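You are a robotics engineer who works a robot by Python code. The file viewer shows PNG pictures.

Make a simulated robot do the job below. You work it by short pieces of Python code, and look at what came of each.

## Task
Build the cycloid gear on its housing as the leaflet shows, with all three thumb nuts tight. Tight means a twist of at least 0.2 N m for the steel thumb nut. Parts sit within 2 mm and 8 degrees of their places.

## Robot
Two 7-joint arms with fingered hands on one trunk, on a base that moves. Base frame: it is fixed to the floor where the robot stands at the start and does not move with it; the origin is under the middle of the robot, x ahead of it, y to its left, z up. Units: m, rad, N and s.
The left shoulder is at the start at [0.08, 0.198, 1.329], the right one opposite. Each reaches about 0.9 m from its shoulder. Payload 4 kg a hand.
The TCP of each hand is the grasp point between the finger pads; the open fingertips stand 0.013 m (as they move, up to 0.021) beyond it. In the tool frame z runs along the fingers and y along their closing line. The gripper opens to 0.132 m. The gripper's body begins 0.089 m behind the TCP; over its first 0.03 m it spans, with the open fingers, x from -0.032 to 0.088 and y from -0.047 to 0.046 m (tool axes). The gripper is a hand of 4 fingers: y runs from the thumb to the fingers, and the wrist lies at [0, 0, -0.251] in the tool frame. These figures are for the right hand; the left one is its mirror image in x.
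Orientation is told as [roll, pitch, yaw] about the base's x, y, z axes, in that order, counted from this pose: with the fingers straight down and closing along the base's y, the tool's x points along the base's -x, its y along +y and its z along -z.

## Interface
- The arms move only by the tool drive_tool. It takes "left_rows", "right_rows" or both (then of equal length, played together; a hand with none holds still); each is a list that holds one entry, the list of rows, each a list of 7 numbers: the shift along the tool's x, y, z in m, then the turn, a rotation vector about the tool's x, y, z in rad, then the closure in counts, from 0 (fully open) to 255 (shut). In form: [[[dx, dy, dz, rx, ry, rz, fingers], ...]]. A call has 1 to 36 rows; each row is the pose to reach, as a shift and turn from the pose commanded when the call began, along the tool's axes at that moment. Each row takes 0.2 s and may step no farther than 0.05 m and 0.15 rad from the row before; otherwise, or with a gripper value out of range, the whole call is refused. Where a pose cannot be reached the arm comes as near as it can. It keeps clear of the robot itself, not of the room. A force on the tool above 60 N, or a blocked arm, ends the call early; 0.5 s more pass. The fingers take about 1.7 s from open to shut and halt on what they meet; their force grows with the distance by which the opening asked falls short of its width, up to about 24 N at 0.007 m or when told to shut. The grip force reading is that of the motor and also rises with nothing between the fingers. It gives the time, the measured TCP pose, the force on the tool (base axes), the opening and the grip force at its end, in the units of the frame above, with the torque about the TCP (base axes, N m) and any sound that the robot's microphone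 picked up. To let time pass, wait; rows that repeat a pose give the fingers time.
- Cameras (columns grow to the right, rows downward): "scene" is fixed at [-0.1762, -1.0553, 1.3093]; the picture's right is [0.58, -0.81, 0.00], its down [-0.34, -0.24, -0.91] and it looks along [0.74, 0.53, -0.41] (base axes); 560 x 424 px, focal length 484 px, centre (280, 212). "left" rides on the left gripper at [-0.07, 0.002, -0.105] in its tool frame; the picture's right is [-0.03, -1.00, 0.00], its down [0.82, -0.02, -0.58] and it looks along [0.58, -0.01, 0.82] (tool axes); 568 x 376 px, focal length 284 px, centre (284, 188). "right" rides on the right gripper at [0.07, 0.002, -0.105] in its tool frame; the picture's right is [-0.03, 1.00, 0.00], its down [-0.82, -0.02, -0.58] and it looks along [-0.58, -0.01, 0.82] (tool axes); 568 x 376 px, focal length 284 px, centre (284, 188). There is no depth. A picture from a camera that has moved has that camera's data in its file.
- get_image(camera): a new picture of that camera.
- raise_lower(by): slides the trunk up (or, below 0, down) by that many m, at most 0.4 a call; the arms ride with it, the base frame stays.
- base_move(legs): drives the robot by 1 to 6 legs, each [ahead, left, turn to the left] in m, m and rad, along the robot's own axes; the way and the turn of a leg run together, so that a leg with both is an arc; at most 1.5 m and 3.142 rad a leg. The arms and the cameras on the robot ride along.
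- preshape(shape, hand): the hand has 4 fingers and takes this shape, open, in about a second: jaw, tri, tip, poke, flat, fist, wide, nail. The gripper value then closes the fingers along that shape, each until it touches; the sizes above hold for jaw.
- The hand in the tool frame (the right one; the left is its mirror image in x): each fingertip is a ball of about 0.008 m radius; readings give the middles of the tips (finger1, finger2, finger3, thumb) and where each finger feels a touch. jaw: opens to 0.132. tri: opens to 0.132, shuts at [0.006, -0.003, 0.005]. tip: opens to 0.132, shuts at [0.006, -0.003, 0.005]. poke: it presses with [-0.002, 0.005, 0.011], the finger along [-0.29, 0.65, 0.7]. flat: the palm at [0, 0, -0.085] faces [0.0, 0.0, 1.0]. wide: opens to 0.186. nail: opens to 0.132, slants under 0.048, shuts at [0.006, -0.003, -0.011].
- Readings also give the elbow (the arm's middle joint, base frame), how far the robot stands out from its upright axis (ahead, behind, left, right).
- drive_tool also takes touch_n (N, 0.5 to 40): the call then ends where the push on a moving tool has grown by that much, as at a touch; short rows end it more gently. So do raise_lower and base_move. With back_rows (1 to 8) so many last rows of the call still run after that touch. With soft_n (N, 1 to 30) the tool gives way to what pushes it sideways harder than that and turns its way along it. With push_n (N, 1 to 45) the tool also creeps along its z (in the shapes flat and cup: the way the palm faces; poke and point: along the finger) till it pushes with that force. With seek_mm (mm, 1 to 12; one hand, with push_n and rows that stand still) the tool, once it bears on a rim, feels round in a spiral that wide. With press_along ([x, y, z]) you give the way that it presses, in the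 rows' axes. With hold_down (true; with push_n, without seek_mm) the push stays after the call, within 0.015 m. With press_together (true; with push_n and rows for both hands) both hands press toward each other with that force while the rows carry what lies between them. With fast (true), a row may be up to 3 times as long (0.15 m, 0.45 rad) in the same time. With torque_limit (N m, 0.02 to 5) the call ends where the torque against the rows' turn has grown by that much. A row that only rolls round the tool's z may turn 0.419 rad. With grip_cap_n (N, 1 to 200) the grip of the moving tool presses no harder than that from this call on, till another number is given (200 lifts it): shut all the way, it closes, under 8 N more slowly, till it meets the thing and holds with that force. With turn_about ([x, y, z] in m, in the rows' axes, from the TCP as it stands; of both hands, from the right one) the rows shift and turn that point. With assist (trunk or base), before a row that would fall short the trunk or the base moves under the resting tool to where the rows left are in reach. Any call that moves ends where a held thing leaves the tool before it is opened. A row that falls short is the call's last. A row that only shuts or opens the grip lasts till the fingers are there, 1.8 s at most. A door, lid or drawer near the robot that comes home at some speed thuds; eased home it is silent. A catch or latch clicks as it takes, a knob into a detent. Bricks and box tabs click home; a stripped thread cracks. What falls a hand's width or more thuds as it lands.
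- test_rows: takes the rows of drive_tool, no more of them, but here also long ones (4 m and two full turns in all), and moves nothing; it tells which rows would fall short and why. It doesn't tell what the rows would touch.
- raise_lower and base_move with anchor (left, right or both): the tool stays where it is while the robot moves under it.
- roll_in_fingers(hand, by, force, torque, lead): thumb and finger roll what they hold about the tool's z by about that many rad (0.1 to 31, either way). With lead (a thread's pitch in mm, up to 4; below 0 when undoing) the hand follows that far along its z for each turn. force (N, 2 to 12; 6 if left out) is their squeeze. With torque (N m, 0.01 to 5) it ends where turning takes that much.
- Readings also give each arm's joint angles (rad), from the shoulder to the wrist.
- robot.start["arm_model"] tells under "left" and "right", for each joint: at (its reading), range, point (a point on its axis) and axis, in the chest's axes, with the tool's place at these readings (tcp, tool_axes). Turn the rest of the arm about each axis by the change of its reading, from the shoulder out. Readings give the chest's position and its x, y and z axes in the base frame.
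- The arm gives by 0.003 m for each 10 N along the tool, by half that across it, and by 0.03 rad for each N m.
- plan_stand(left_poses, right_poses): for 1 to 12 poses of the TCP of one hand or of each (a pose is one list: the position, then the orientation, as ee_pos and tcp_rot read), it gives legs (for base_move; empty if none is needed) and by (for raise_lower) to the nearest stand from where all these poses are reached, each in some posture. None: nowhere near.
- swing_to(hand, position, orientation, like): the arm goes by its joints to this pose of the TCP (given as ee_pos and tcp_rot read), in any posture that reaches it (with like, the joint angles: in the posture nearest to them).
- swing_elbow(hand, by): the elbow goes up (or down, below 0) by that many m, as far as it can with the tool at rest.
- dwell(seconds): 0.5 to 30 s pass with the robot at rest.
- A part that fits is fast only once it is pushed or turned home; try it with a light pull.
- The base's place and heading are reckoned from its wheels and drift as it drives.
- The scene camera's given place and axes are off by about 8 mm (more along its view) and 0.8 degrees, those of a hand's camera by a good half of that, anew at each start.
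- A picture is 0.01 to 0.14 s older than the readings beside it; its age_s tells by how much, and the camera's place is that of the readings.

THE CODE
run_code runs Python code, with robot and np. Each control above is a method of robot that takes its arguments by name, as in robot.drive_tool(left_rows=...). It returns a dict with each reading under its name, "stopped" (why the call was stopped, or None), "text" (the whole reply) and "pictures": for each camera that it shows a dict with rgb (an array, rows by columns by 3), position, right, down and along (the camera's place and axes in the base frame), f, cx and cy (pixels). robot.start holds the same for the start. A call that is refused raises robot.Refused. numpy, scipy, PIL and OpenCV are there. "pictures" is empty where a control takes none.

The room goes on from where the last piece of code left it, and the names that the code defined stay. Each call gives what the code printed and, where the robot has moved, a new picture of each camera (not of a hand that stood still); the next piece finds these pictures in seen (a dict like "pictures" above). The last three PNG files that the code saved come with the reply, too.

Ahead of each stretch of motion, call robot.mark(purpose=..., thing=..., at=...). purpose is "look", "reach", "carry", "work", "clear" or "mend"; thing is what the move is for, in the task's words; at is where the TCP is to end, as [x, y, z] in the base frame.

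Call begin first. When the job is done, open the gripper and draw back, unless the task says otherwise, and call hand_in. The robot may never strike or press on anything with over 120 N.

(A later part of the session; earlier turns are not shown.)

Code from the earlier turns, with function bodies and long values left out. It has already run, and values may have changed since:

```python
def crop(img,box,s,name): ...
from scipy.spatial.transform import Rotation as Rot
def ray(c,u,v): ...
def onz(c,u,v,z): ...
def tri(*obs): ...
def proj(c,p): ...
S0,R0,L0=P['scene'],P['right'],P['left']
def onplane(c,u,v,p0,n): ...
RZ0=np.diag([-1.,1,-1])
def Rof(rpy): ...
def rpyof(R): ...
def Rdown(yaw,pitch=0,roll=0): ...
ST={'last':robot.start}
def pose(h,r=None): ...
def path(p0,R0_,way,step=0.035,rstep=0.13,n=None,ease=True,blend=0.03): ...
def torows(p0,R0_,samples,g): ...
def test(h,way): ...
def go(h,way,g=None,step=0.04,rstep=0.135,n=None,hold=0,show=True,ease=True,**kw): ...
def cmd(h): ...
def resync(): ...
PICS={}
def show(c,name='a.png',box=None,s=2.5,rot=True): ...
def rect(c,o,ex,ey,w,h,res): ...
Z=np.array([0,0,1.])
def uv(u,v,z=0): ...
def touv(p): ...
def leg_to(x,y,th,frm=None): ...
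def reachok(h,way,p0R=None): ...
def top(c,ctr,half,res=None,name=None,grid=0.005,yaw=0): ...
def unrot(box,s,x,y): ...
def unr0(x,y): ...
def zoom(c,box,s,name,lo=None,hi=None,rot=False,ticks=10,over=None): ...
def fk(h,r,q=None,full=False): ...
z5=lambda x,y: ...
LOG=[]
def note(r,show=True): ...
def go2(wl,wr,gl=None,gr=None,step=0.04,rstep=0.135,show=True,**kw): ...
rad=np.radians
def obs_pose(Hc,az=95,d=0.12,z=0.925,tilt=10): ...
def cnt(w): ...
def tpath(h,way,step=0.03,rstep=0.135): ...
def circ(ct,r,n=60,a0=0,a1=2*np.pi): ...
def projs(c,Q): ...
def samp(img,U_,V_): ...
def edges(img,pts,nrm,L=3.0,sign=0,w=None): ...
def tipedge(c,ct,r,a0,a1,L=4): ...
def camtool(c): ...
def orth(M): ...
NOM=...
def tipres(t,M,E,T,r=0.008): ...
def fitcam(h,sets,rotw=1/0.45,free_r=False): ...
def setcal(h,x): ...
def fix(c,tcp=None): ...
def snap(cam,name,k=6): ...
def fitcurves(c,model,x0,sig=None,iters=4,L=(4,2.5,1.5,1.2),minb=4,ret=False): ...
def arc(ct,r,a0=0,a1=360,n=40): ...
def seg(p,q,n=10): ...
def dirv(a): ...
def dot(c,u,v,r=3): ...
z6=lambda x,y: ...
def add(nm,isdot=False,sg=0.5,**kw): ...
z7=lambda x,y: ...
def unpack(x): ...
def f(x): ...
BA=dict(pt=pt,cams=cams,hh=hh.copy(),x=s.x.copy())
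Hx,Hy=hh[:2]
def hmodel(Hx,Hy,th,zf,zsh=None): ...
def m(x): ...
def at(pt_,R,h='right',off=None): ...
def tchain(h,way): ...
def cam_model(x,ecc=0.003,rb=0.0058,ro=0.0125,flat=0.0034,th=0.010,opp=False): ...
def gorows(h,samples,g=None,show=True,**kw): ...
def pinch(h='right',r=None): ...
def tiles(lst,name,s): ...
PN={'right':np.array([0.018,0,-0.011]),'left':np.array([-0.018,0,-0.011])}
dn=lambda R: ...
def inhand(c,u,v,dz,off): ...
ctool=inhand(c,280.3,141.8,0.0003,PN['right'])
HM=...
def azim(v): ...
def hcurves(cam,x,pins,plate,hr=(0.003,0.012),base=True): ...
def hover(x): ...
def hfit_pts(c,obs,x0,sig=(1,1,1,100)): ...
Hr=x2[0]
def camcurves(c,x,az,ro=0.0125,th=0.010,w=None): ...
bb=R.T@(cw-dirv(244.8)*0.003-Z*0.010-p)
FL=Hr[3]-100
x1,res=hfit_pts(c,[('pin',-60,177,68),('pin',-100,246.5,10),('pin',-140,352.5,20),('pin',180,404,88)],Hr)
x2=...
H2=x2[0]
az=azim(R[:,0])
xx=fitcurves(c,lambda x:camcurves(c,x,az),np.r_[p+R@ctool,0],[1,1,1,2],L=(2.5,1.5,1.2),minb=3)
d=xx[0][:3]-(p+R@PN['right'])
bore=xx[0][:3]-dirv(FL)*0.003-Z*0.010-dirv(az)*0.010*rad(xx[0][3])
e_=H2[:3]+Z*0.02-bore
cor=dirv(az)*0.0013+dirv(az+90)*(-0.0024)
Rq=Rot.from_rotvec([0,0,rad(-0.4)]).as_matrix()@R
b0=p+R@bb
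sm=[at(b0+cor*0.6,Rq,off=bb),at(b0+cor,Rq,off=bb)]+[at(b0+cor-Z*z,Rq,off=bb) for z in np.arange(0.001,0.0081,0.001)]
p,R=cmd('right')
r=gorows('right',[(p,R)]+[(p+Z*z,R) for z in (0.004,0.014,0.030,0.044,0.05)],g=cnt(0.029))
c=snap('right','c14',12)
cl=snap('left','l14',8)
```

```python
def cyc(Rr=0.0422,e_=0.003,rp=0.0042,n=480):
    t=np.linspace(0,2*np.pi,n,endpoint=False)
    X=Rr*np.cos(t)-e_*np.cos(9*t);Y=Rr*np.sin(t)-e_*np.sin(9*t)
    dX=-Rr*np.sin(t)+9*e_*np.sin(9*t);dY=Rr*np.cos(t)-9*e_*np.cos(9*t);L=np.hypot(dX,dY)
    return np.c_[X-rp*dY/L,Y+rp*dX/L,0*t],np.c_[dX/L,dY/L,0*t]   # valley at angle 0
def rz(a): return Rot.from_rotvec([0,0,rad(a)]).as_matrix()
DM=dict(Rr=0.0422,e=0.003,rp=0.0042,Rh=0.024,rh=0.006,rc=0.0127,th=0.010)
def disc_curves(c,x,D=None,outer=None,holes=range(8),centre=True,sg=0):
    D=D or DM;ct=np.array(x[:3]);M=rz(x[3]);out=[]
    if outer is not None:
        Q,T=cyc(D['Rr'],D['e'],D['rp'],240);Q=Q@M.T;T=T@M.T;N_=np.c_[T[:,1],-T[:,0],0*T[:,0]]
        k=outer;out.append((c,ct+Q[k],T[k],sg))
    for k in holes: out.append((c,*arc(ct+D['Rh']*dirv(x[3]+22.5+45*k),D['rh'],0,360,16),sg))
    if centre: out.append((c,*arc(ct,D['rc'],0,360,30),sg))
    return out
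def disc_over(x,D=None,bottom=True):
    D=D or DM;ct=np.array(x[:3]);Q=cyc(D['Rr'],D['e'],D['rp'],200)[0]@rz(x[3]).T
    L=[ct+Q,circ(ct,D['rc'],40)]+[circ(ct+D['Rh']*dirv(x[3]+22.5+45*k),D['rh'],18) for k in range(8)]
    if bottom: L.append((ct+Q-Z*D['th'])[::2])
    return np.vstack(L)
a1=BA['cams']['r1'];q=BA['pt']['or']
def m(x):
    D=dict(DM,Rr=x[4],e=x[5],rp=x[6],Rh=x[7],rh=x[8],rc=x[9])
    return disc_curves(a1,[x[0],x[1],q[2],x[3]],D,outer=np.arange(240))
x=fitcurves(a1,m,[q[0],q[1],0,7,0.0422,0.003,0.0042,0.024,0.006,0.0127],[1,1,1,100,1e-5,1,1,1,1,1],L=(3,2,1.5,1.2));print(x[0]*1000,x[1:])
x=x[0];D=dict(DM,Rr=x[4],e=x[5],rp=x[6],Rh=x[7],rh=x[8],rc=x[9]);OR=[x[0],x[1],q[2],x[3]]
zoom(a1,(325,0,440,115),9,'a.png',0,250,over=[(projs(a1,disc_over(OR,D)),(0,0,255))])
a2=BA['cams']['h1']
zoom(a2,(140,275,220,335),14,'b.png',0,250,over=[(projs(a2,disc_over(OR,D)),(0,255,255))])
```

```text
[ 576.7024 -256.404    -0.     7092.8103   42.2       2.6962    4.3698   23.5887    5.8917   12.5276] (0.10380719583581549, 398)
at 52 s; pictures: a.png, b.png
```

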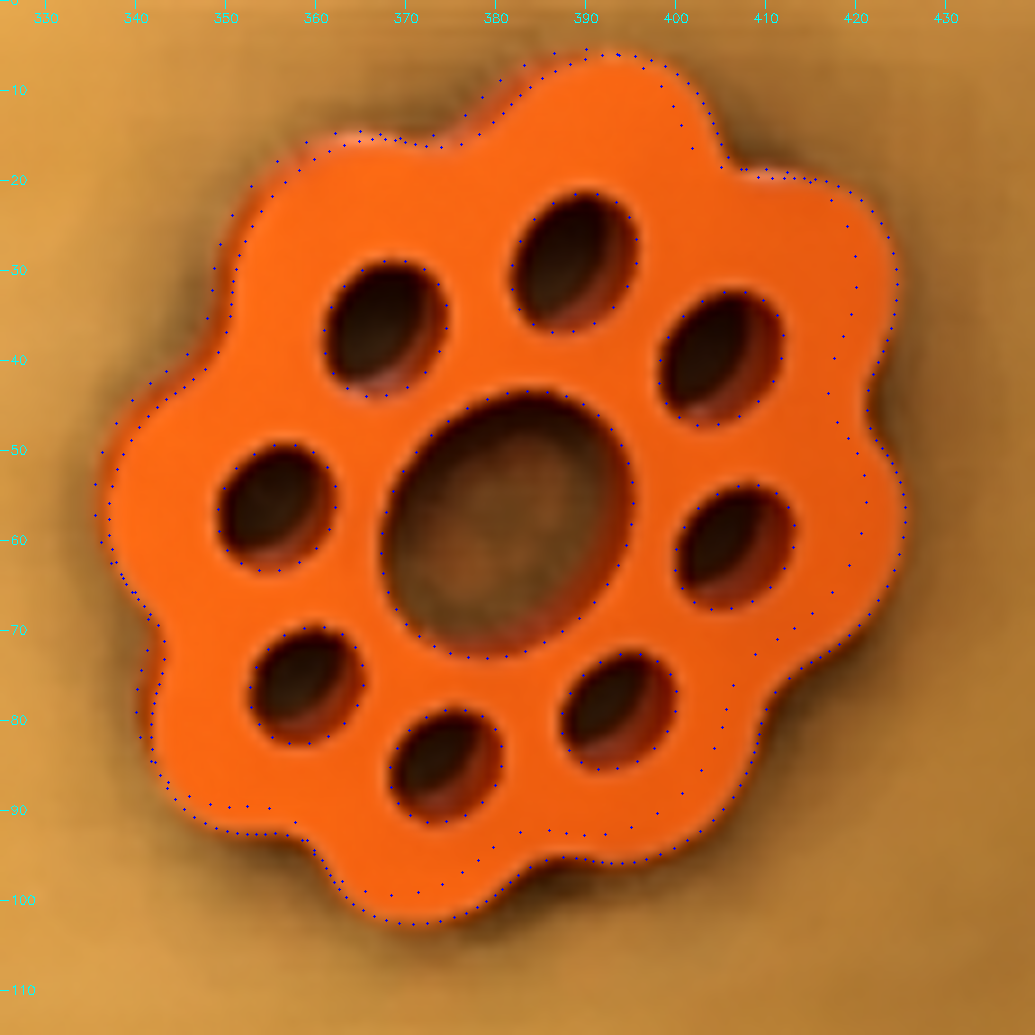

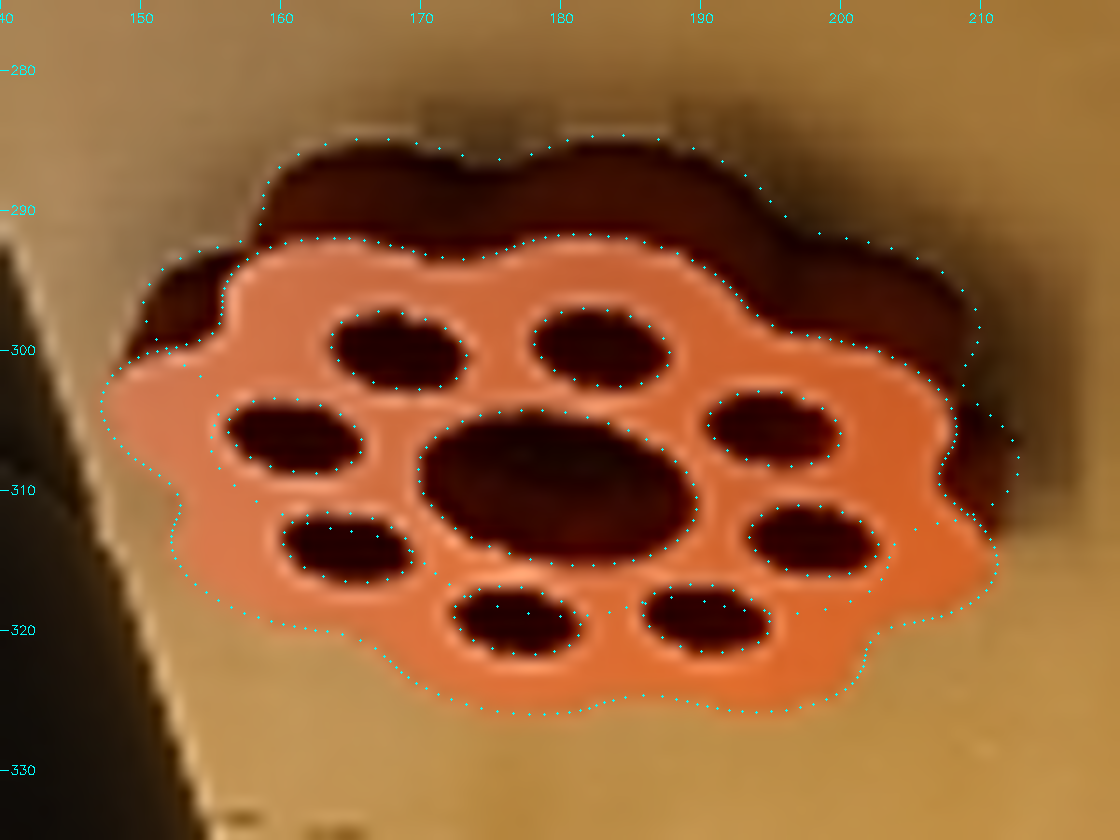

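```python
DM=D
def slant(y): return np.interp(y,[0.007,0.028,0.045,0.074],[42,33,20,-12])
def finger_pts(xf,y,sgn,nail=False):
    """points and radii along a finger in the tool frame (right hand axes)"""
    if nail: tip=np.array([y,-0.011]);s1=rad(61);s2=rad(45)
    else: tip=np.array([y,0.005]);s1=rad(slant(y));s2=rad(np.interp(y,[0.007,0.028,0.045,0.074],[42,36,28,0]))
    k1=tip+0.023*np.array([np.sin(s1),-np.cos(s1)]);k2=k1+0.034*np.array([np.sin(s2),-np.cos(s2)])
    Q=np.vstack([np.linspace(tip,k1,8),np.linspace(k1,k2,10)]);r=np.r_[np.linspace(0.008,0.009,8),np.linspace(0.009,0.010,10)]
    return np.c_[np.full(len(Q),xf),sgn*Q[:,0],Q[:,1]],r
OBST=[(HM['Rpin']*dirv(20+40*k),0.004,0.0215) for k in range(9)]+[(HM['Rpost']*dirv(110-120*k),0.0065,0.0263) for k in range(3)]+[(HM['Rpost']*dirv(110-120*k),0.003,0.0417) for k in range(3)]
def clearance(W,r,obst=OBST):
    m=1
    for q,ro,h in obst:
        dr=np.maximum(np.hypot(W[:,0]-q[0],W[:,1]-q[1])-ro,0);dz=np.maximum(W[:,2]-h,0);m=min(m,(np.hypot(dr,dz)-r).min())
    return m
def rimgrip(valley,yaw,s):
    """disc centre at origin, a valley at angle 'valley'; hand yaw, TCP shifted s along tool x. returns tips y, normals"""
    Q,T=cyc(DM['Rr'],DM['e'],DM['rp'],720);R=Rdown(rad(yaw));Qt=(Q@rz(valley).T)@R-np.array([s,0,0]);ys=[];ns=[]
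    for xf,sg in ((0.018,1),(-0.018,1),(-0.018,-1),(0.018,-1)):
        dx=Qt[:,0]-xf;k=abs(dx)<0.0075
        yy=sg*Qt[k,1]+np.sqrt(0.0075**2-dx[k]**2);i=yy.argmax();ys.append(yy[i]);ns.append(np.degrees(np.arcsin(dx[k][i]/0.0075)))
    return np.array(ys),np.array(ns)
def depth(ecc,valley,yaw,s,op=0.0015):
    ys,ns=rimgrip(valley,yaw,s);R=Rdown(rad(yaw));ct=DM['e']*dirv(ecc)+R@np.array([s,0,0]);yo=ys.max()+op
    F=[finger_pts(xf,y,sg) for (xf,sg),y0 in zip(((0.018,1),(-0.018,1),(-0.018,-1),(0.018,-1)),ys) for y in (y0,yo)]
    W=np.vstack([f[0] for f in F])@R.T+ct;r=np.concatenate([f[1] for f in F]);best=0.05
    for zb in np.arange(0.04,-0.0001,-0.001):   # disc bottom above the floor
        if clearance(W+Z*(zb+0.010+0.005),r)<0.0003: break
        best=zb
    return best,ys,ns
for nm,ecc,val in (('blue',-100,-100),('orange',80,-100)):
    res=[]
    for yaw in np.arange(-90,90,2.5):
        for s in (-0.006,-0.003,0,0.003,0.006):
            b,ys,ns=depth(ecc,val,yaw,s);res.append((round(b*1000),yaw,s,(ys*1000).round(1),ns.round()))
    res.sort(key=lambda t:(t[0],abs(t[4]).max()));print(nm)
    for t in res[:14]: print(t)
    print('centred:',[(t[1],t[0]) for t in sorted(res,key=lambda t:t[1]) if t[2]==0])
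```

```text
blue
(15, np.float64(80.0), 0.003, array([43.1, 45.4, 45.4, 43.1]), array([-32.,  12.,  12., -32.]))
(17, np.float64(82.5), 0.003, array([42.8, 45.2, 45.6, 43.2]), array([-34.,   8.,  15., -28.]))
(18, np.float64(80.0), 0, array([44.5, 44.5, 44.5, 44.5]), array([-23.,  23.,  23., -23.]))
(18, np.float64(-35.0), 0.006, array([38.6, 42.9, 44.8, 40. ]), array([ -9.,  43.,  33., -15.]))
(18, np.float64(-37.5), 0.006, array([37.8, 41.6, 45.5, 40.6]), array([ -6.,  45.,  30., -18.]))
(18, np.float64(17.5), -0.006, array([41.6, 37.8, 40.6, 45.5]), array([-45.,   6.,  18., -30.]))
(18, np.float64(85.0), 0.006, array([39.2, 44.8, 46.4, 41.5]), array([-52.,  -3.,  11., -34.]))
(19, np.float64(-40.0), 0.006, array([36.9, 41.5, 46. , 41. ]), array([ -5., -13.,  24., -21.]))
(19, np.float64(20.0), -0.006, array([41.5, 36.9, 41. , 46. ]), array([ 13.,   5.,  21., -24.]))
(19, np.float64(77.5), 0, array([44.4, 44.5, 44.4, 44.5]), array([-19.,  26.,  19., -26.]))
(19, np.float64(82.5), 0, array([44.5, 44.4, 44.5, 44.4]), array([-26.,  19.,  26., -19.]))
(19, np.float64(-32.5), 0.006, array([39.4, 44. , 44. , 39.4]), array([-12.,  38.,  38., -12.]))
(19, np.float64(85.0), 0.003, array([42.3, 44.8, 45.6, 43.2]), array([-39.,   5.,  19., -24.]))
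(19, np.float64(-52.5), -0.006, array([46.2, 41.3, 40.2, 45.4]), array([-8., 39., 46., -1.]))
centred: [(np.float64(-90.0), 20), (np.float64(-87.5), 25), (np.float64(-85.0), 30), (np.float64(-82.5), 32), (np.float64(-80.0), 33), (np.float64(-77.5), 33), (np.float64(-75.0), 36), (np.float64(-72.5), 37), (np.float64(-70.0), 38), (np.float64(-67.5), 39), (np.float64(-65.0), 40), (np.float64(-62.5), 40), (np.float64(-60.0), 40), (np.float64(-57.5), 40), (np.float64(-55.0), 39), (np.float64(-52.5), 36), (np.float64(-50.0), 28), (np.float64(-47.5), 20), (np.float64(-45.0), 20), (np.float64(-42.5), 20), (np.float64(-40.0), 20), (np.float64(-37.5), 20), (np.float64(-35.0), 20), (np.float64(-32.5), 21), (np.float64(-30.0), 29), (np.float64(-27.5), 35), (np.float64(-25.0), 38), (np.float64(-22.5), 40), (np.float64(-20.0), 40), (np.float64(-17.5), 40), (np.float64(-15.0), 40), (np.float64(-12.5), 39), (np.float64(-10.0), 36), (np.float64(-7.5), 36), (np.float64(-5.0), 37), (np.float64(-2.5), 37), (np.float64(0.0), 36), (np.float64(2.5), 32), (np.float64(5.0), 27), (np.float64(7.5), 22), (np.float64(10.0), 20), (np.float64(12.5), 20), (np.float64(15.0), 20), (np.float64(17.5), 20), (np.float64(20.0), 20), (np.float64(22.5), 20), (np.float64(25.0), 20), (np.float64(27.5), 20), (np.float64(30.0), 27), (np.float64(32.5), 33), (np.float64(35.0), 36), (np.float64(37.5), 37), (np.float64(40.0), 38), (np.float64(42.5), 37), (np.float64(45.0), 34), (np.float64(47.5), 28), (np.float64(50.0), 22), (np.float64(52.5), 31), (np.float64(55.0), 33), (np.float64(57.5), 33), (np.float64(60.0), 36), (np.float64(62.5), 37), (np.float64(65.0), 37), (np.float64(67.5), 36), (np.float64(70.0), 33), (np.float64(72.5), 29), (np.float64(75.0), 20), (np.float64(77.5), 19), (np.float64(80.0), 18), (np.float64(82.5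), 19), (np.float64(85.0), 20), (np.float64(87.5), 20)]
orange
(16, np.float64(-40.0), 0.006, array([36.9, 41.5, 46. , 41. ]), array([ -5., -13.,  24., -21.]))
(16, np.float64(80.0), 0.006, array([40.9, 45.9, 45.9, 40.9]), array([-41.,   4.,   4., -41.]))
(17, np.float64(-37.5), 0.006, array([37.8, 41.6, 45.5, 40.6]), array([ -6.,  45.,  30., -18.]))
(17, np.float64(25.0), -0.006, array([43.4, 36. , 41.5, 46.5]), array([ 10.,  63.,  26., -19.]))
(18, np.float64(80.0), 0.003, array([43.1, 45.4, 45.4, 43.1]), array([-32.,  12.,  12., -32.]))
(18, np.float64(77.5), 0.006, array([41.3, 46.2, 45.4, 40.2]), array([-39.,   8.,   1., -46.]))
(18, np.float64(82.5), 0.006, array([40.2, 45.4, 46.2, 41.3]), array([-46.,   1.,   8., -39.]))
(18, np.float64(-42.5), 0.003, array([39.3, 42.9, 44.8, 42.3]), array([-55.,  -4.,  29., -15.]))
(18, np.float64(22.5), -0.003, array([42.9, 39.3, 42.3, 44.8]), array([  4.,  55.,  15., -29.]))
(18, np.float64(-40.0), 0.003, array([37.6, 42.1, 44.3, 41.8]), array([-60.,  -6.,  36., -12.]))
(18, np.float64(20.0), -0.003, array([42.1, 37.6, 41.8, 44.3]), array([  6.,  60.,  12., -36.]))
(19, np.float64(22.5), -0.006, array([42.5, 36. , 41.3, 46.3]), array([ 13.,   3.,  23., -19.]))
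(19, np.float64(67.5), -0.006, array([42.5, 36. , 41.3, 46.3]), array([ 13.,   3.,  23., -19.]))
(19, np.float64(80.0), 0, array([44.5, 44.5, 44.5, 44.5]), array([-23.,  23.,  23., -23.]))
centred: [(np.float64(-90.0), 33), (np.float64(-87.5), 36), (np.float64(-85.0), 37), (np.float64(-82.5), 37), (np.float64(-80.0), 36), (np.float64(-77.5), 33), (np.float64(-75.0), 33), (np.float64(-72.5), 31), (np.float64(-70.0), 22), (np.float64(-67.5), 28), (np.float64(-65.0), 34), (np.float64(-62.5), 37), (np.float64(-60.0), 38), (np.float64(-57.5), 37), (np.float64(-55.0), 36), (np.float64(-52.5), 33), (np.float64(-50.0), 27), (np.float64(-47.5), 20), (np.float64(-45.0), 20), (np.float64(-42.5), 19), (np.float64(-40.0), 20), (np.float64(-37.5), 20), (np.float64(-35.0), 20), (np.float64(-32.5), 20), (np.float64(-30.0), 20), (np.float64(-27.5), 22), (np.float64(-25.0), 27), (np.float64(-22.5), 32), (np.float64(-20.0), 36), (np.float64(-17.5), 37), (np.float64(-15.0), 37), (np.float64(-12.5), 36), (np.float64(-10.0), 36), (np.float64(-7.5), 39), (np.float64(-5.0), 40), (np.float64(-2.5), 40), (np.float64(0.0), 40), (np.float64(2.5), 40), (np.float64(5.0), 38), (np.float64(7.5), 35), (np.float64(10.0), 29), (np.float64(12.5), 21), (np.float64(15.0), 20), (np.float64(17.5), 20), (np.float64(20.0), 20), (np.float64(22.5), 19), (np.float64(25.0), 20), (np.float64(27.5), 20), (np.float64(30.0), 28), (np.float64(32.5), 36), (np.float64(35.0), 39), (np.float64(37.5), 40), (np.float64(40.0), 40), (np.float64(42.5), 40), (np.float64(45.0), 40), (np.float64(47.5), 39), (np.float64(50.0), 38), (np.float64(52.5), 37), (np.float64(55.0), 36), (np.float64(57.5), 33), (np.float64(60.0), 33), (np.float64(62.5), 32), (np.float64(65.0), 30), (np.float64(67.5), 25), (np.float64(70.0), 20), (np.float64(72.5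), 20), (np.float64(75.0), 20), (np.float64(77.5), 20), (np.float64(80.0), 19), (np.float64(82.5), 20), (np.float64(85.0), 20), (np.float64(87.5), 29)]
at 52 s; pictures: none, as the robot has not moved
```

```python
s=snap('scene','s4',8)
# register the scene camera to the robot's frame with points known from the hand cameras
sp=[((194.6,211.6),BA['pt']['or']),((243.6,250.2),BA['pt']['brg']),((122.3,163.8),None)]
pairs=[(S0,(269.2,264.4),np.array([0.4869,-0.5511,0.8085])),(s,(194.8,211.5),np.array([0.5767,-0.2564,0.8085])),(s,(243.8,250.0),np.array([0.5048,-0.4711,0.8065])),(s,(284.2,287.0),np.array([0.4383,-0.6225,0.8085]))]
for c_,px,w in pairs: print(onz(c_,*px,0.8135)-w, onz(c_,*px,0.8085)-w)
q=onz(s,442,346.5,0.8135);print(q)
best=None
for a in range(0,45,9):
    x=fitcurves(s,lambda x:disc_curves(s,x,DM),[q[0],q[1],q[2],a],[1,1,0.004,100],L=(3,2,1.5,1.2))
    if best is None or x[1]<best[1]: best=x
print(best)
zoom(s,(400,315,490,380),12,'a.png',0,250,over=[(projs(s,disc_over(best[0])),(255,255,0))])
x=fitcurves(s,lambda x:disc_curves(s,x,DM),[*onz(s,194.8,211.5,0.8135),7],[1,1,1e-5,100],L=(1.5,1.2));print('orange in scene',x)
```

```text
[0.0076 0.0024 0.005 ] [0.0144 0.0075 0.    ]
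[0.0165 0.0125 0.005 ] [0.0242 0.0207 0.    ]
[0.0062 0.0018 0.007 ] [0.0131 0.0077 0.002 ]
[0.0068 0.0022 0.005 ] [0.013  0.0066 0.    ]
[ 0.4512 -0.913   0.8135]
(array([ 0.4453, -0.9149,  0.8187, 31.416 ]), 0.08745758933039197, 158)
orange in scene (array([ 0.5908, -0.2447,  0.8135,  6.5154]), 0.2133545271063054, 158)
at 52 s; pictures: a.png
```

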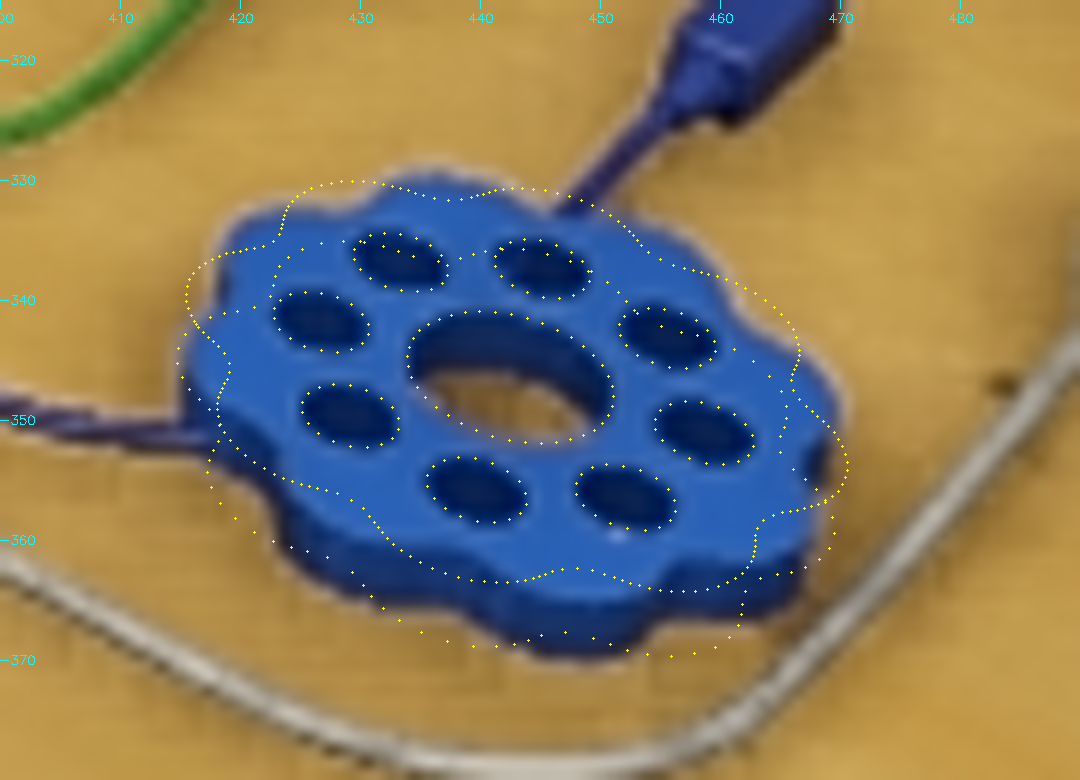

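```python
BL0=np.array([0.445,-0.912,0.8085])
pre=np.array([BL0[0],BL0[1],0.872]);Rb=Rdown(rad(9))
bx,by,bth=ST['last']['robot x, y, heading'];print(touv(np.array([bx,by,0])))
B=uv(0.215,-0.225)
robot.mark(purpose='reach',thing='blue disc',at=[BL0[0],BL0[1],0.8135])
r=note(robot.base_move(legs=[leg_to(B[0],B[1],bth)],anchor='left'));resync()
way=[(uv(0.62,-0.30,0.935),Rdown(rad(45),rad(-8))),(uv(0.61,-0.62,0.92),Rdown(rad(20))),(pre,Rb)]
print(tpath('right',way,0.043))
```

```text
[ 0.2188 -0.0203  0.    ]
t 56.1 stopped None base [0.1756, -0.2544, -0.16]
  left [0.6666 0.1567 0.9214] [-0.004  0.174  1.663] F [0.0, 1.0, -1.0] T [0.02, 0.0, -0.01] w 0.1319 g 0.0
  right [ 0.6448 -0.1581  0.9194] [-0.003 -0.261  1.158] F [0.3, -0.1, 0.2] T [0.03, -0.01, 0.02] w 0.0291 g 0.1
(20, 'every row is in reach')
at 56 s; pictures: scene, right, left
```

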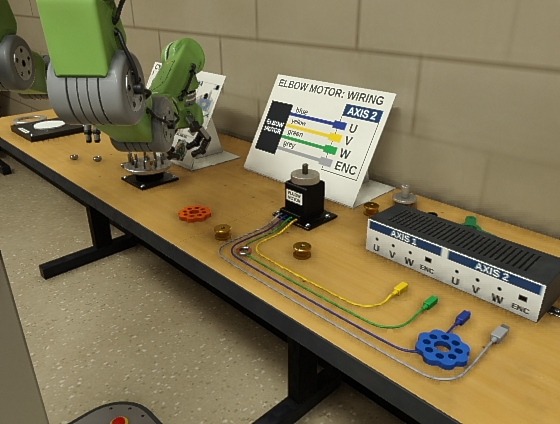

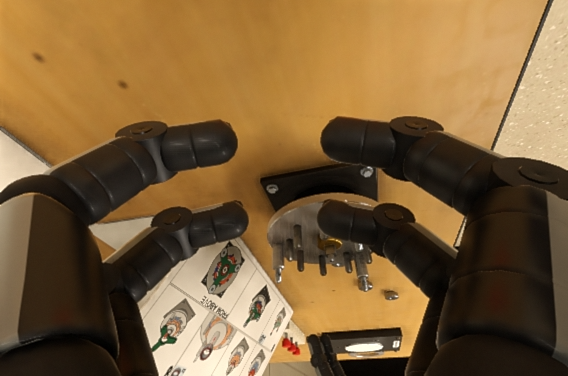

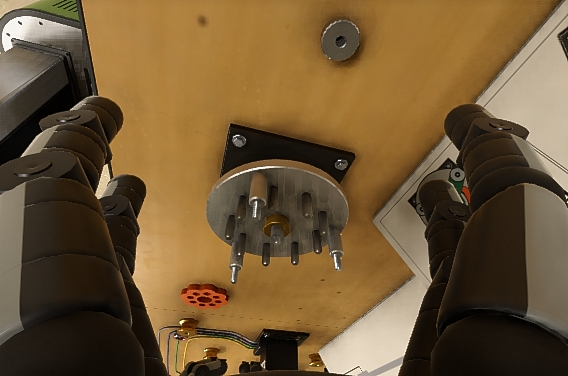

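```python
r=go('right',way,g=cnt(0.098),step=0.043)
print(r['right_fingertips'])
c=snap('right','b1',8)
def meas(c): return fix(c,c['tcp'])
x=fitcurves(c,lambda x:disc_curves(c,x,DM),[*BL0,31.4],[1,1,1,100],L=(8,5,3,2,1.2),iters=6);print(x)
zoom(c,(180,20,390,210),5,'a.png',0,250,over=[(projs(c,disc_over(x[0])),(255,255,0))])
```

```text
t 60.7 stopped None base [0.1756, -0.2542, -0.16]
  left [0.6665 0.1548 0.9236] [-0.005  0.172  1.663] F [0.4, 0.6, 0.2] T [-0.02, 0.01, 0.01] w 0.1319 g 0.0
  right [ 0.4435 -0.9128  0.8726] [0.004 0.001 0.155] F [0.7, 0.0, 0.4] T [0.02, -0.01, 0.0] w 0.0956 g 0.1
[[0.0189, 0.0566, 0.0052], [-0.0181, 0.056, 0.005], [-0.0184, -0.0578, 0.005], [0.0185, -0.0569, 0.0045]]
(array([ 0.444 , -0.914 ,  0.8135, 31.4619]), 0.8797599648828618, 78)
at 61 s; pictures: scene, right, a.png
```

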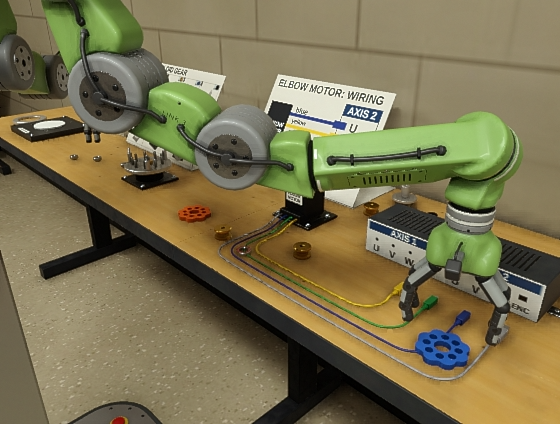

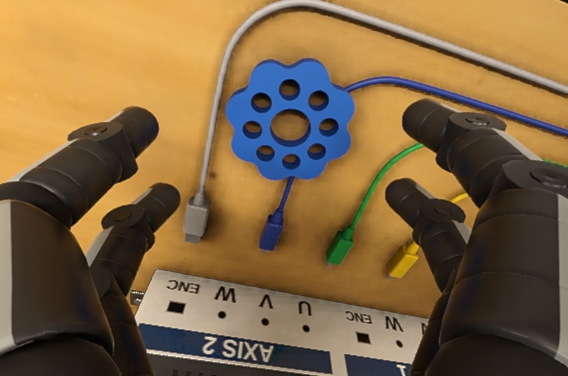

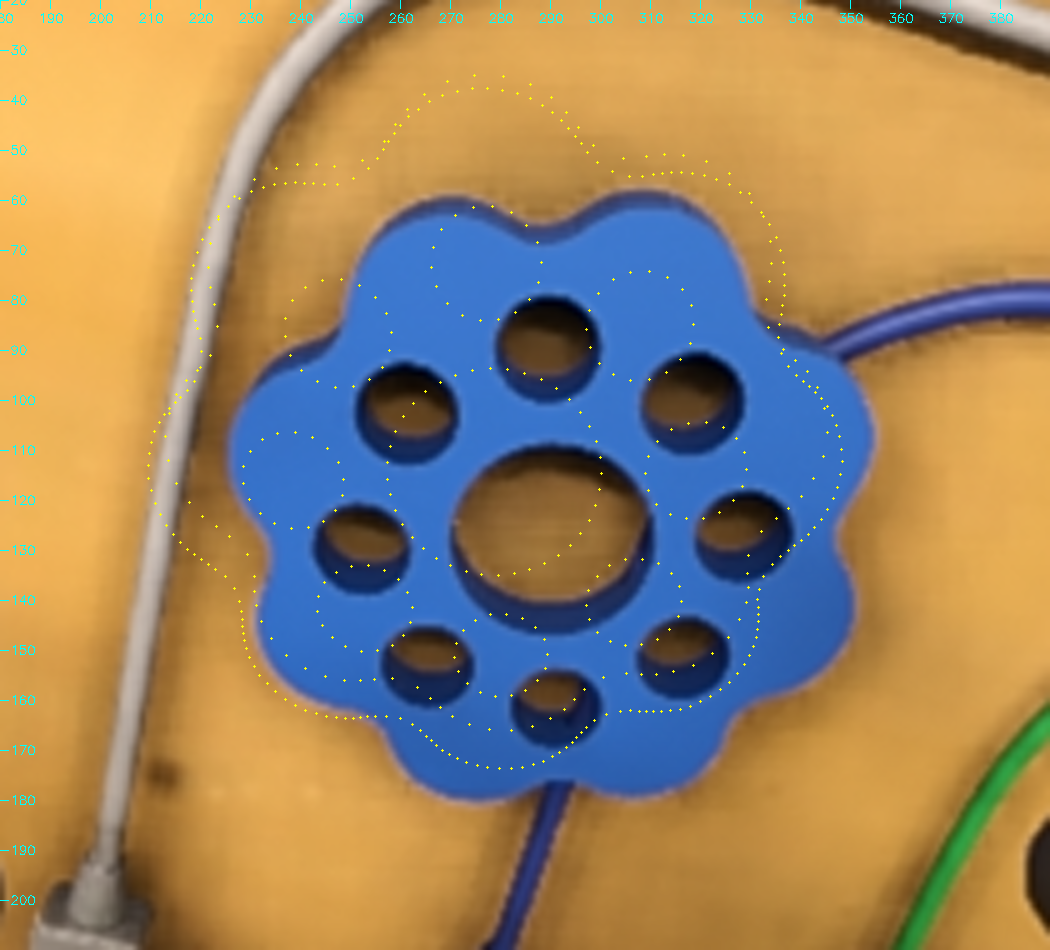

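```python
def disc_curves(c,x,D=None,outer=None,holes=range(8),centre=True,sg=0):
    D=D or DM;ct=np.array(x[:3]);M=rz(x[3]);out=[]
    if outer is not None:
        Q,T=cyc(D['Rr'],D['e'],D['rp'],240);out.append((c,ct+(Q@M.T)[outer],(T@M.T)[outer],sg))
    for k in holes: out.append((c,*arc(ct+D['Rh']*dirv(x[3]+D.get('ho',22.5)+45*k),D['rh'],0,360,16),sg))
    if centre: out.append((c,*arc(ct,D['rc'],0,360,30),sg))
    return out
def disc_over(x,D=None,bottom=True):
    D=D or DM;ct=np.array(x[:3]);Q=cyc(D['Rr'],D['e'],D['rp'],200)[0]@rz(x[3]).T
    L=[ct+Q,circ(ct,D['rc'],40)]+[circ(ct+D['Rh']*dirv(x[3]+D.get('ho',22.5)+45*k),D['rh'],18) for k in range(8)]
    if bottom: L.append((ct+Q-Z*D['th'])[::2])
    return np.vstack(L)
DB=dict(DM,ho=0);DO=dict(DM,ho=22.5)
q=onz(c,290.5,128.5,0.8085)
x=fitcurves(c,lambda x:disc_curves(c,x,DB,outer=np.arange(240)),[*q,9],[1,1,1,100],L=(4,3,2,1.2),iters=5);print(x)
zoom(c,(200,40,380,200),6,'a.png',0,250,over=[(projs(c,disc_over(x[0],DB)),(255,255,0))])
BL=x[0]
x=fitcurves(c,lambda x:disc_curves(c,x,DB),BL,[1,1,1,100],L=(1.5,1.2),iters=3);print('holes only',x)
```

```text
(array([ 0.4534, -0.9057,  0.809 ,  9.5819]), 0.18259952336150664, 398)
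holes only (array([ 0.4531, -0.9057,  0.8098,  9.5613]), 0.13511552073882516, 158)
at 61 s; pictures: a.png
```

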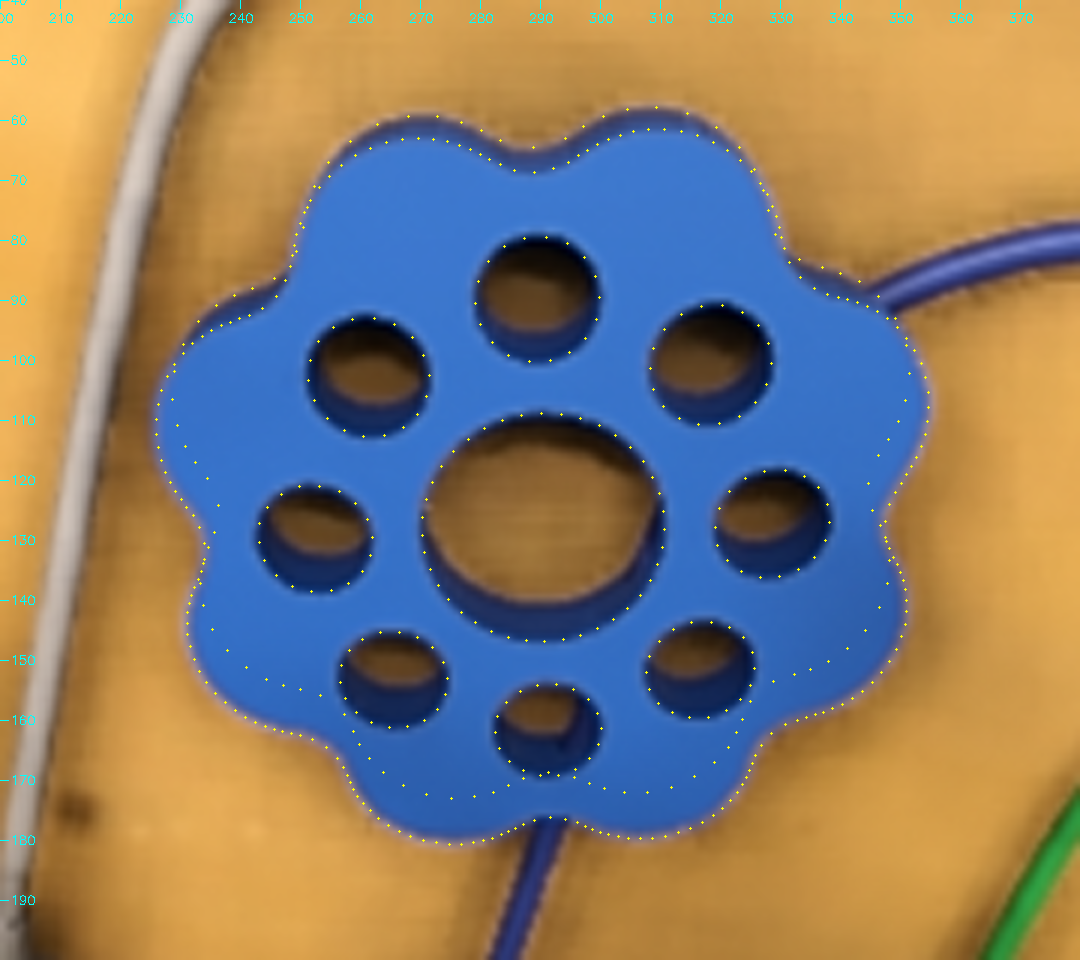

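```python
Rb=Rdown(rad(BL[3]));g0=BL[:3]+Rb@np.array([0.001,0,0]);g0[2]=0
p,R=cmd('right')
sm=path(p,R,[(g0+Z*0.838,Rb),(g0+Z*0.822,Rb)],step=0.012,ease=False)+[(g0+Z*z,Rb) for z in (0.8185,0.8165,0.8153,0.8143,0.8133,0.8123,0.8113,0.8103)]
r=gorows('right',sm,g=cnt(0.087),touch_n=2.5)
print(r.get('right_touch'),r['right_fingertips'])
c=snap('right','b2',8)
x=fitcurves(c,lambda x:disc_curves(c,x,DB),BL,[1,1,1,100],L=(6,4,2,1.2),iters=5);print(x)
p,R=cmd('right');print('disc in tool',R.T@(x[0][:3]-p)*1000,x[0][3]-np.degrees(rpyof(R)[2]))
zoom(c,(130,50,440,290),4,'a.png',0,250,over=[(projs(c,disc_over(x[0],DB)),(255,255,0))])
```

```text
t 64.4 stopped stopped in row 11 (right hand): the force on the tool changed by as much as was asked; the commanded pose now lies on the row's line, as far along as the tool got base [0.1756, -0.2542, -0.16]
  left [0.6667 0.1544 0.9238] [-0.004  0.172  1.663] F [-0.1, -0.1, -0.1] T [0.0, -0.01, 0.02] w 0.1319 g 0.1
  right [ 0.4527 -0.9048  0.8136] [0.002 0.004 0.164] F [1.3, 0.3, 0.2] T [0.01, -0.03, -0.03] w 0.0856 g 0.0
  > stopped in row 11 (right hand): the force on the tool changed by as much as was asked; the commanded pose now lies on the row's line, as far along as the tool got
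None [[0.0177, 0.0515, 0.0051], [-0.0178, 0.0506, 0.0051], [-0.018, -0.0517, 0.0043], [0.018, -0.0507, 0.0048]]
(array([ 0.4522, -0.9055,  0.8095,  9.0501]), 0.26753737131262667, 158)
disc in tool [ 0.6541 -0.6542  4.1481] 0.05014671153924155
at 64 s; pictures: scene, right, a.png
```

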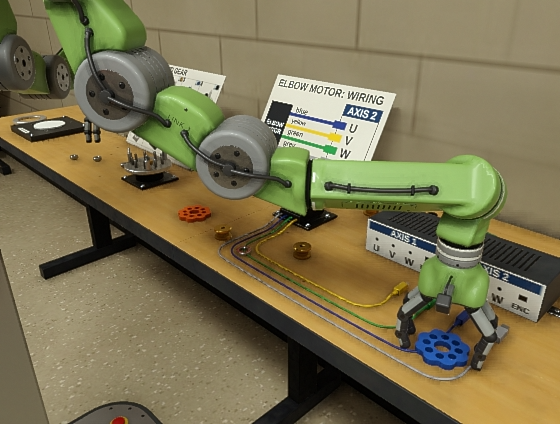

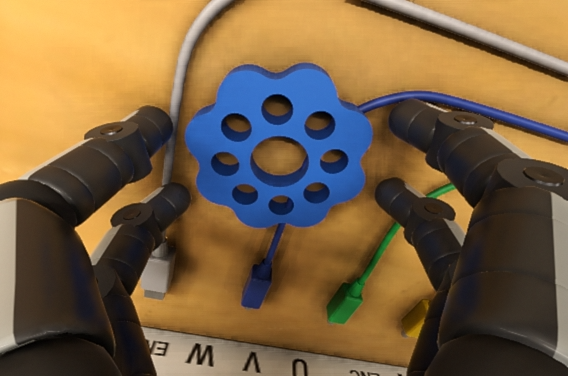

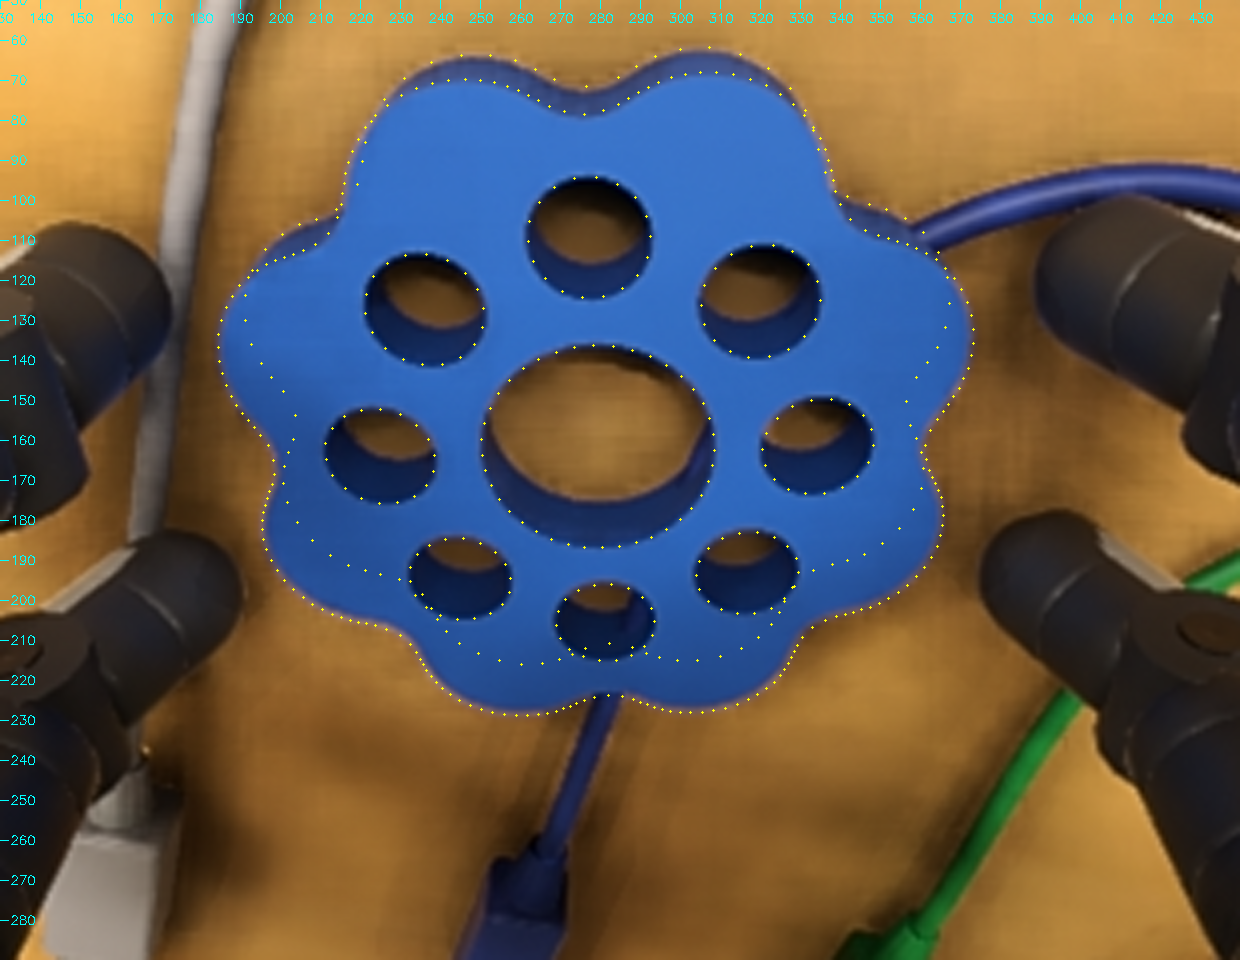

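```python
p,R=cmd('right');p1=p+R@np.array([0.0012,-0.0006,0])
r=gorows('right',[(p1,R),(p1,R),(p1,R)],g=[cnt(0.087),255,255],grip_cap_n=6,push_n=3)
print(r.get('right_touch'),r['right_fingertips'])
c=snap('right','b3',6)
x=fitcurves(c,lambda x:disc_curves(c,x,DB),x[0],[1,1,1,100],L=(6,4,2,1.2),iters=5);print(x)
p,R=cmd('right');print('disc in tool',R.T@(x[0][:3]-p)*1000,x[0][3]-np.degrees(rpyof(R)[2]))
zoom(c,(130,50,440,290),4,'a.png',0,250,over=[(projs(c,disc_over(x[0],DB)),(255,255,0))])
```

```text
t 66.1 stopped None base [0.1756, -0.2542, -0.16]
  left [0.6664 0.1548 0.9237] [-0.005  0.172  1.663] F [-0.8, 0.0, -0.6] T [0.01, -0.04, 0.05] w 0.1319 g 0.1
  right [ 0.4504 -0.9061  0.8135] [0.001 0.004 0.164] F [0.1, -0.3, 0.8] T [-0.06, 0.02, 0.0] w 0.0693 g 5.7
[[0.0151, 0.0344, 0.0005], [-0.0163, 0.0356, 0.0009], [-0.0164, -0.039, 0.0019], [0.015, -0.0404, 0.0061]] [[0.0184, 0.0403, 0.0011], [-0.0182, 0.0415, 0.001], [-0.0183, -0.0441, 0.0029], [0.0183, -0.0431, 0.0052]]
(array([ 0.4511, -0.9073,  0.8137,  8.3978]), 0.4603920725473704, 158)
disc in tool [-0.5138 -1.3326 -0.2021] -0.6021996565866914
at 66 s; pictures: scene, right, a.png
```

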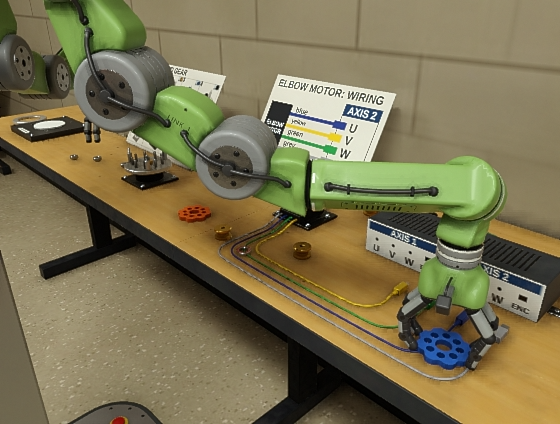

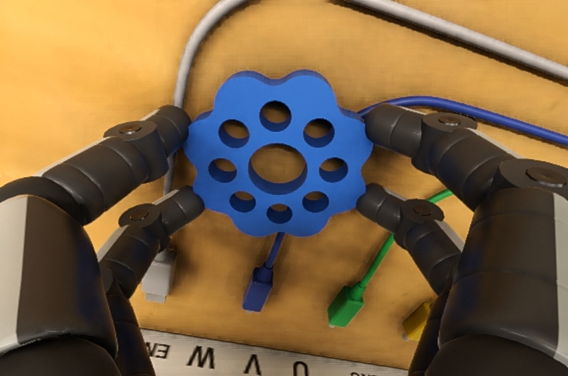

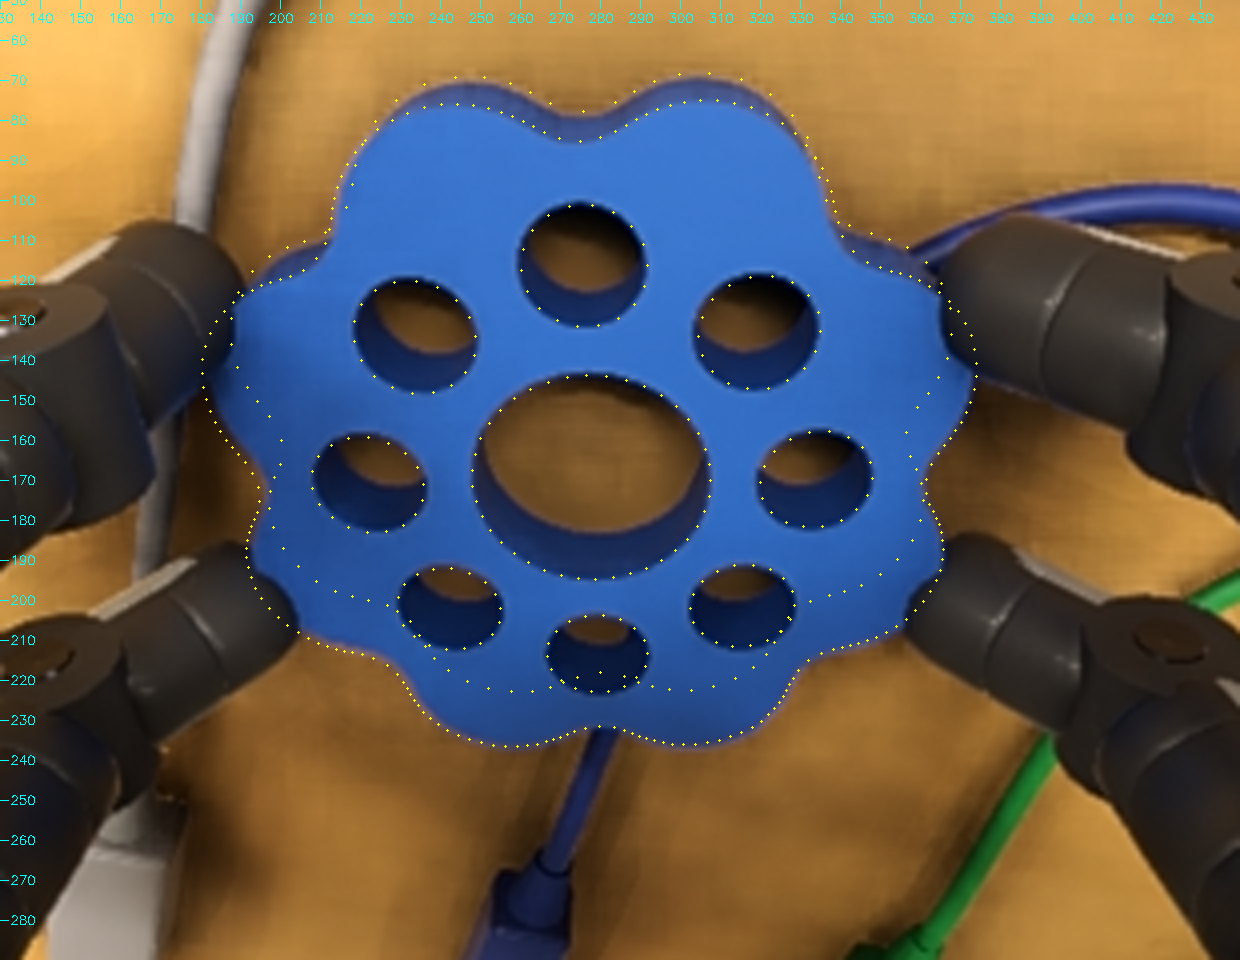

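```python
p,R=cmd('right')
robot.mark(purpose='carry',thing='blue disc',at=[Hx,Hy,0.88])
r=gorows('right',[(p+Z*z,R) for z in (0.003,0.009,0.017,0.026,0.034)],g=255)
print(r.get('right_touch'),r['right_fingertips'])
c=snap('right','b4',8)
def toolcam(c):
    """camera expressed in a frame at the TCP with the axes of a level hand at yaw 0"""
    return fix(c,(np.zeros(3),RZ0))
def disc6(c,x0,D,outer=None,L=(4,3,2,1.2),sigt=20,holes=range(8),centre=True):
    def m(x):
        T=Rot.from_rotvec([rad(x[4]),rad(x[5]),0]).as_matrix()
        return [(cc,np.array(x[:3])+Q@T.T,Tn@T.T,sg) for cc,Q,Tn,sg in disc_curves(c,[0,0,0,x[3]],D,outer=outer,holes=holes,centre=centre)]
    return fitcurves(c,m,x0,[1,1,1,100,sigt,sigt],L=L,iters=len(L)+1)
def over6(x,D):
    T=Rot.from_rotvec([rad(x[4]),rad(x[5]),0]).as_matrix();return np.array(x[:3])+disc_over([0,0,0,x[3]],D)@T.T
for nm in ('b1','b2','b3','b4'):
    tc=toolcam(PICS[nm]);x0=[0.0005,-0.0013,0,0,0,0] if nm>'b2' else [-0.0006,-0.0006,-0.004,0,0,0] if nm=='b2' else [0.0092,0.005,-0.063,0.6,0,0]
    x=disc6(tc,x0,DB);print(nm,x[0][:3]*1000,x[0][3:],x[1:])
zoom(c,(130,50,440,290),4,'a.png',0,250,over=[(projs(tc,over6(x[0],DB)),(255,255,0))])
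```

```text
t 67.7 stopped None base [0.1756, -0.2542, -0.16]
  left [0.6666 0.1545 0.9238] [-0.004  0.172  1.663] F [-0.6, 1.1, 0.6] T [-0.04, 0.04, -0.01] w 0.1319 g 0.0
  right [ 0.4528 -0.9059  0.8464] [0.002 0.004 0.164] F [-0.6, -0.7, -0.2] T [0.0, 0.0, -0.01] w 0.0692 g 6.3
[[0.0148, 0.0343, 0.0013], [-0.016, 0.0369, 0.0012], [-0.0159, -0.04, 0.0018], [0.0154, -0.0374, 0.0052]] [[0.0184, 0.0403, 0.0011], [-0.0183, 0.0413, -0.0001], [-0.0183, -0.0441, 0.0029], [0.0186, -0.0432, 0.0045]]
b1 [  8.9546   4.9508 -62.0672] [ 0.5065 -0.2084  0.216 ] (0.13335643693009475, 158)
b2 [-0.7028 -0.6372 -4.041 ] [ 0.0096 -0.0324  0.2744] (0.24401813075717127, 158)
b3 [ 0.7449 -1.4065 -0.2643] [-0.1002  1.7339 -1.5458] (0.24469940996981043, 158)
b4 [ 0.5868 -1.2942  0.0043] [-0.1657  1.8224 -1.906 ] (0.31197733201744915, 158)
at 68 s; pictures: scene, right, a.png
```

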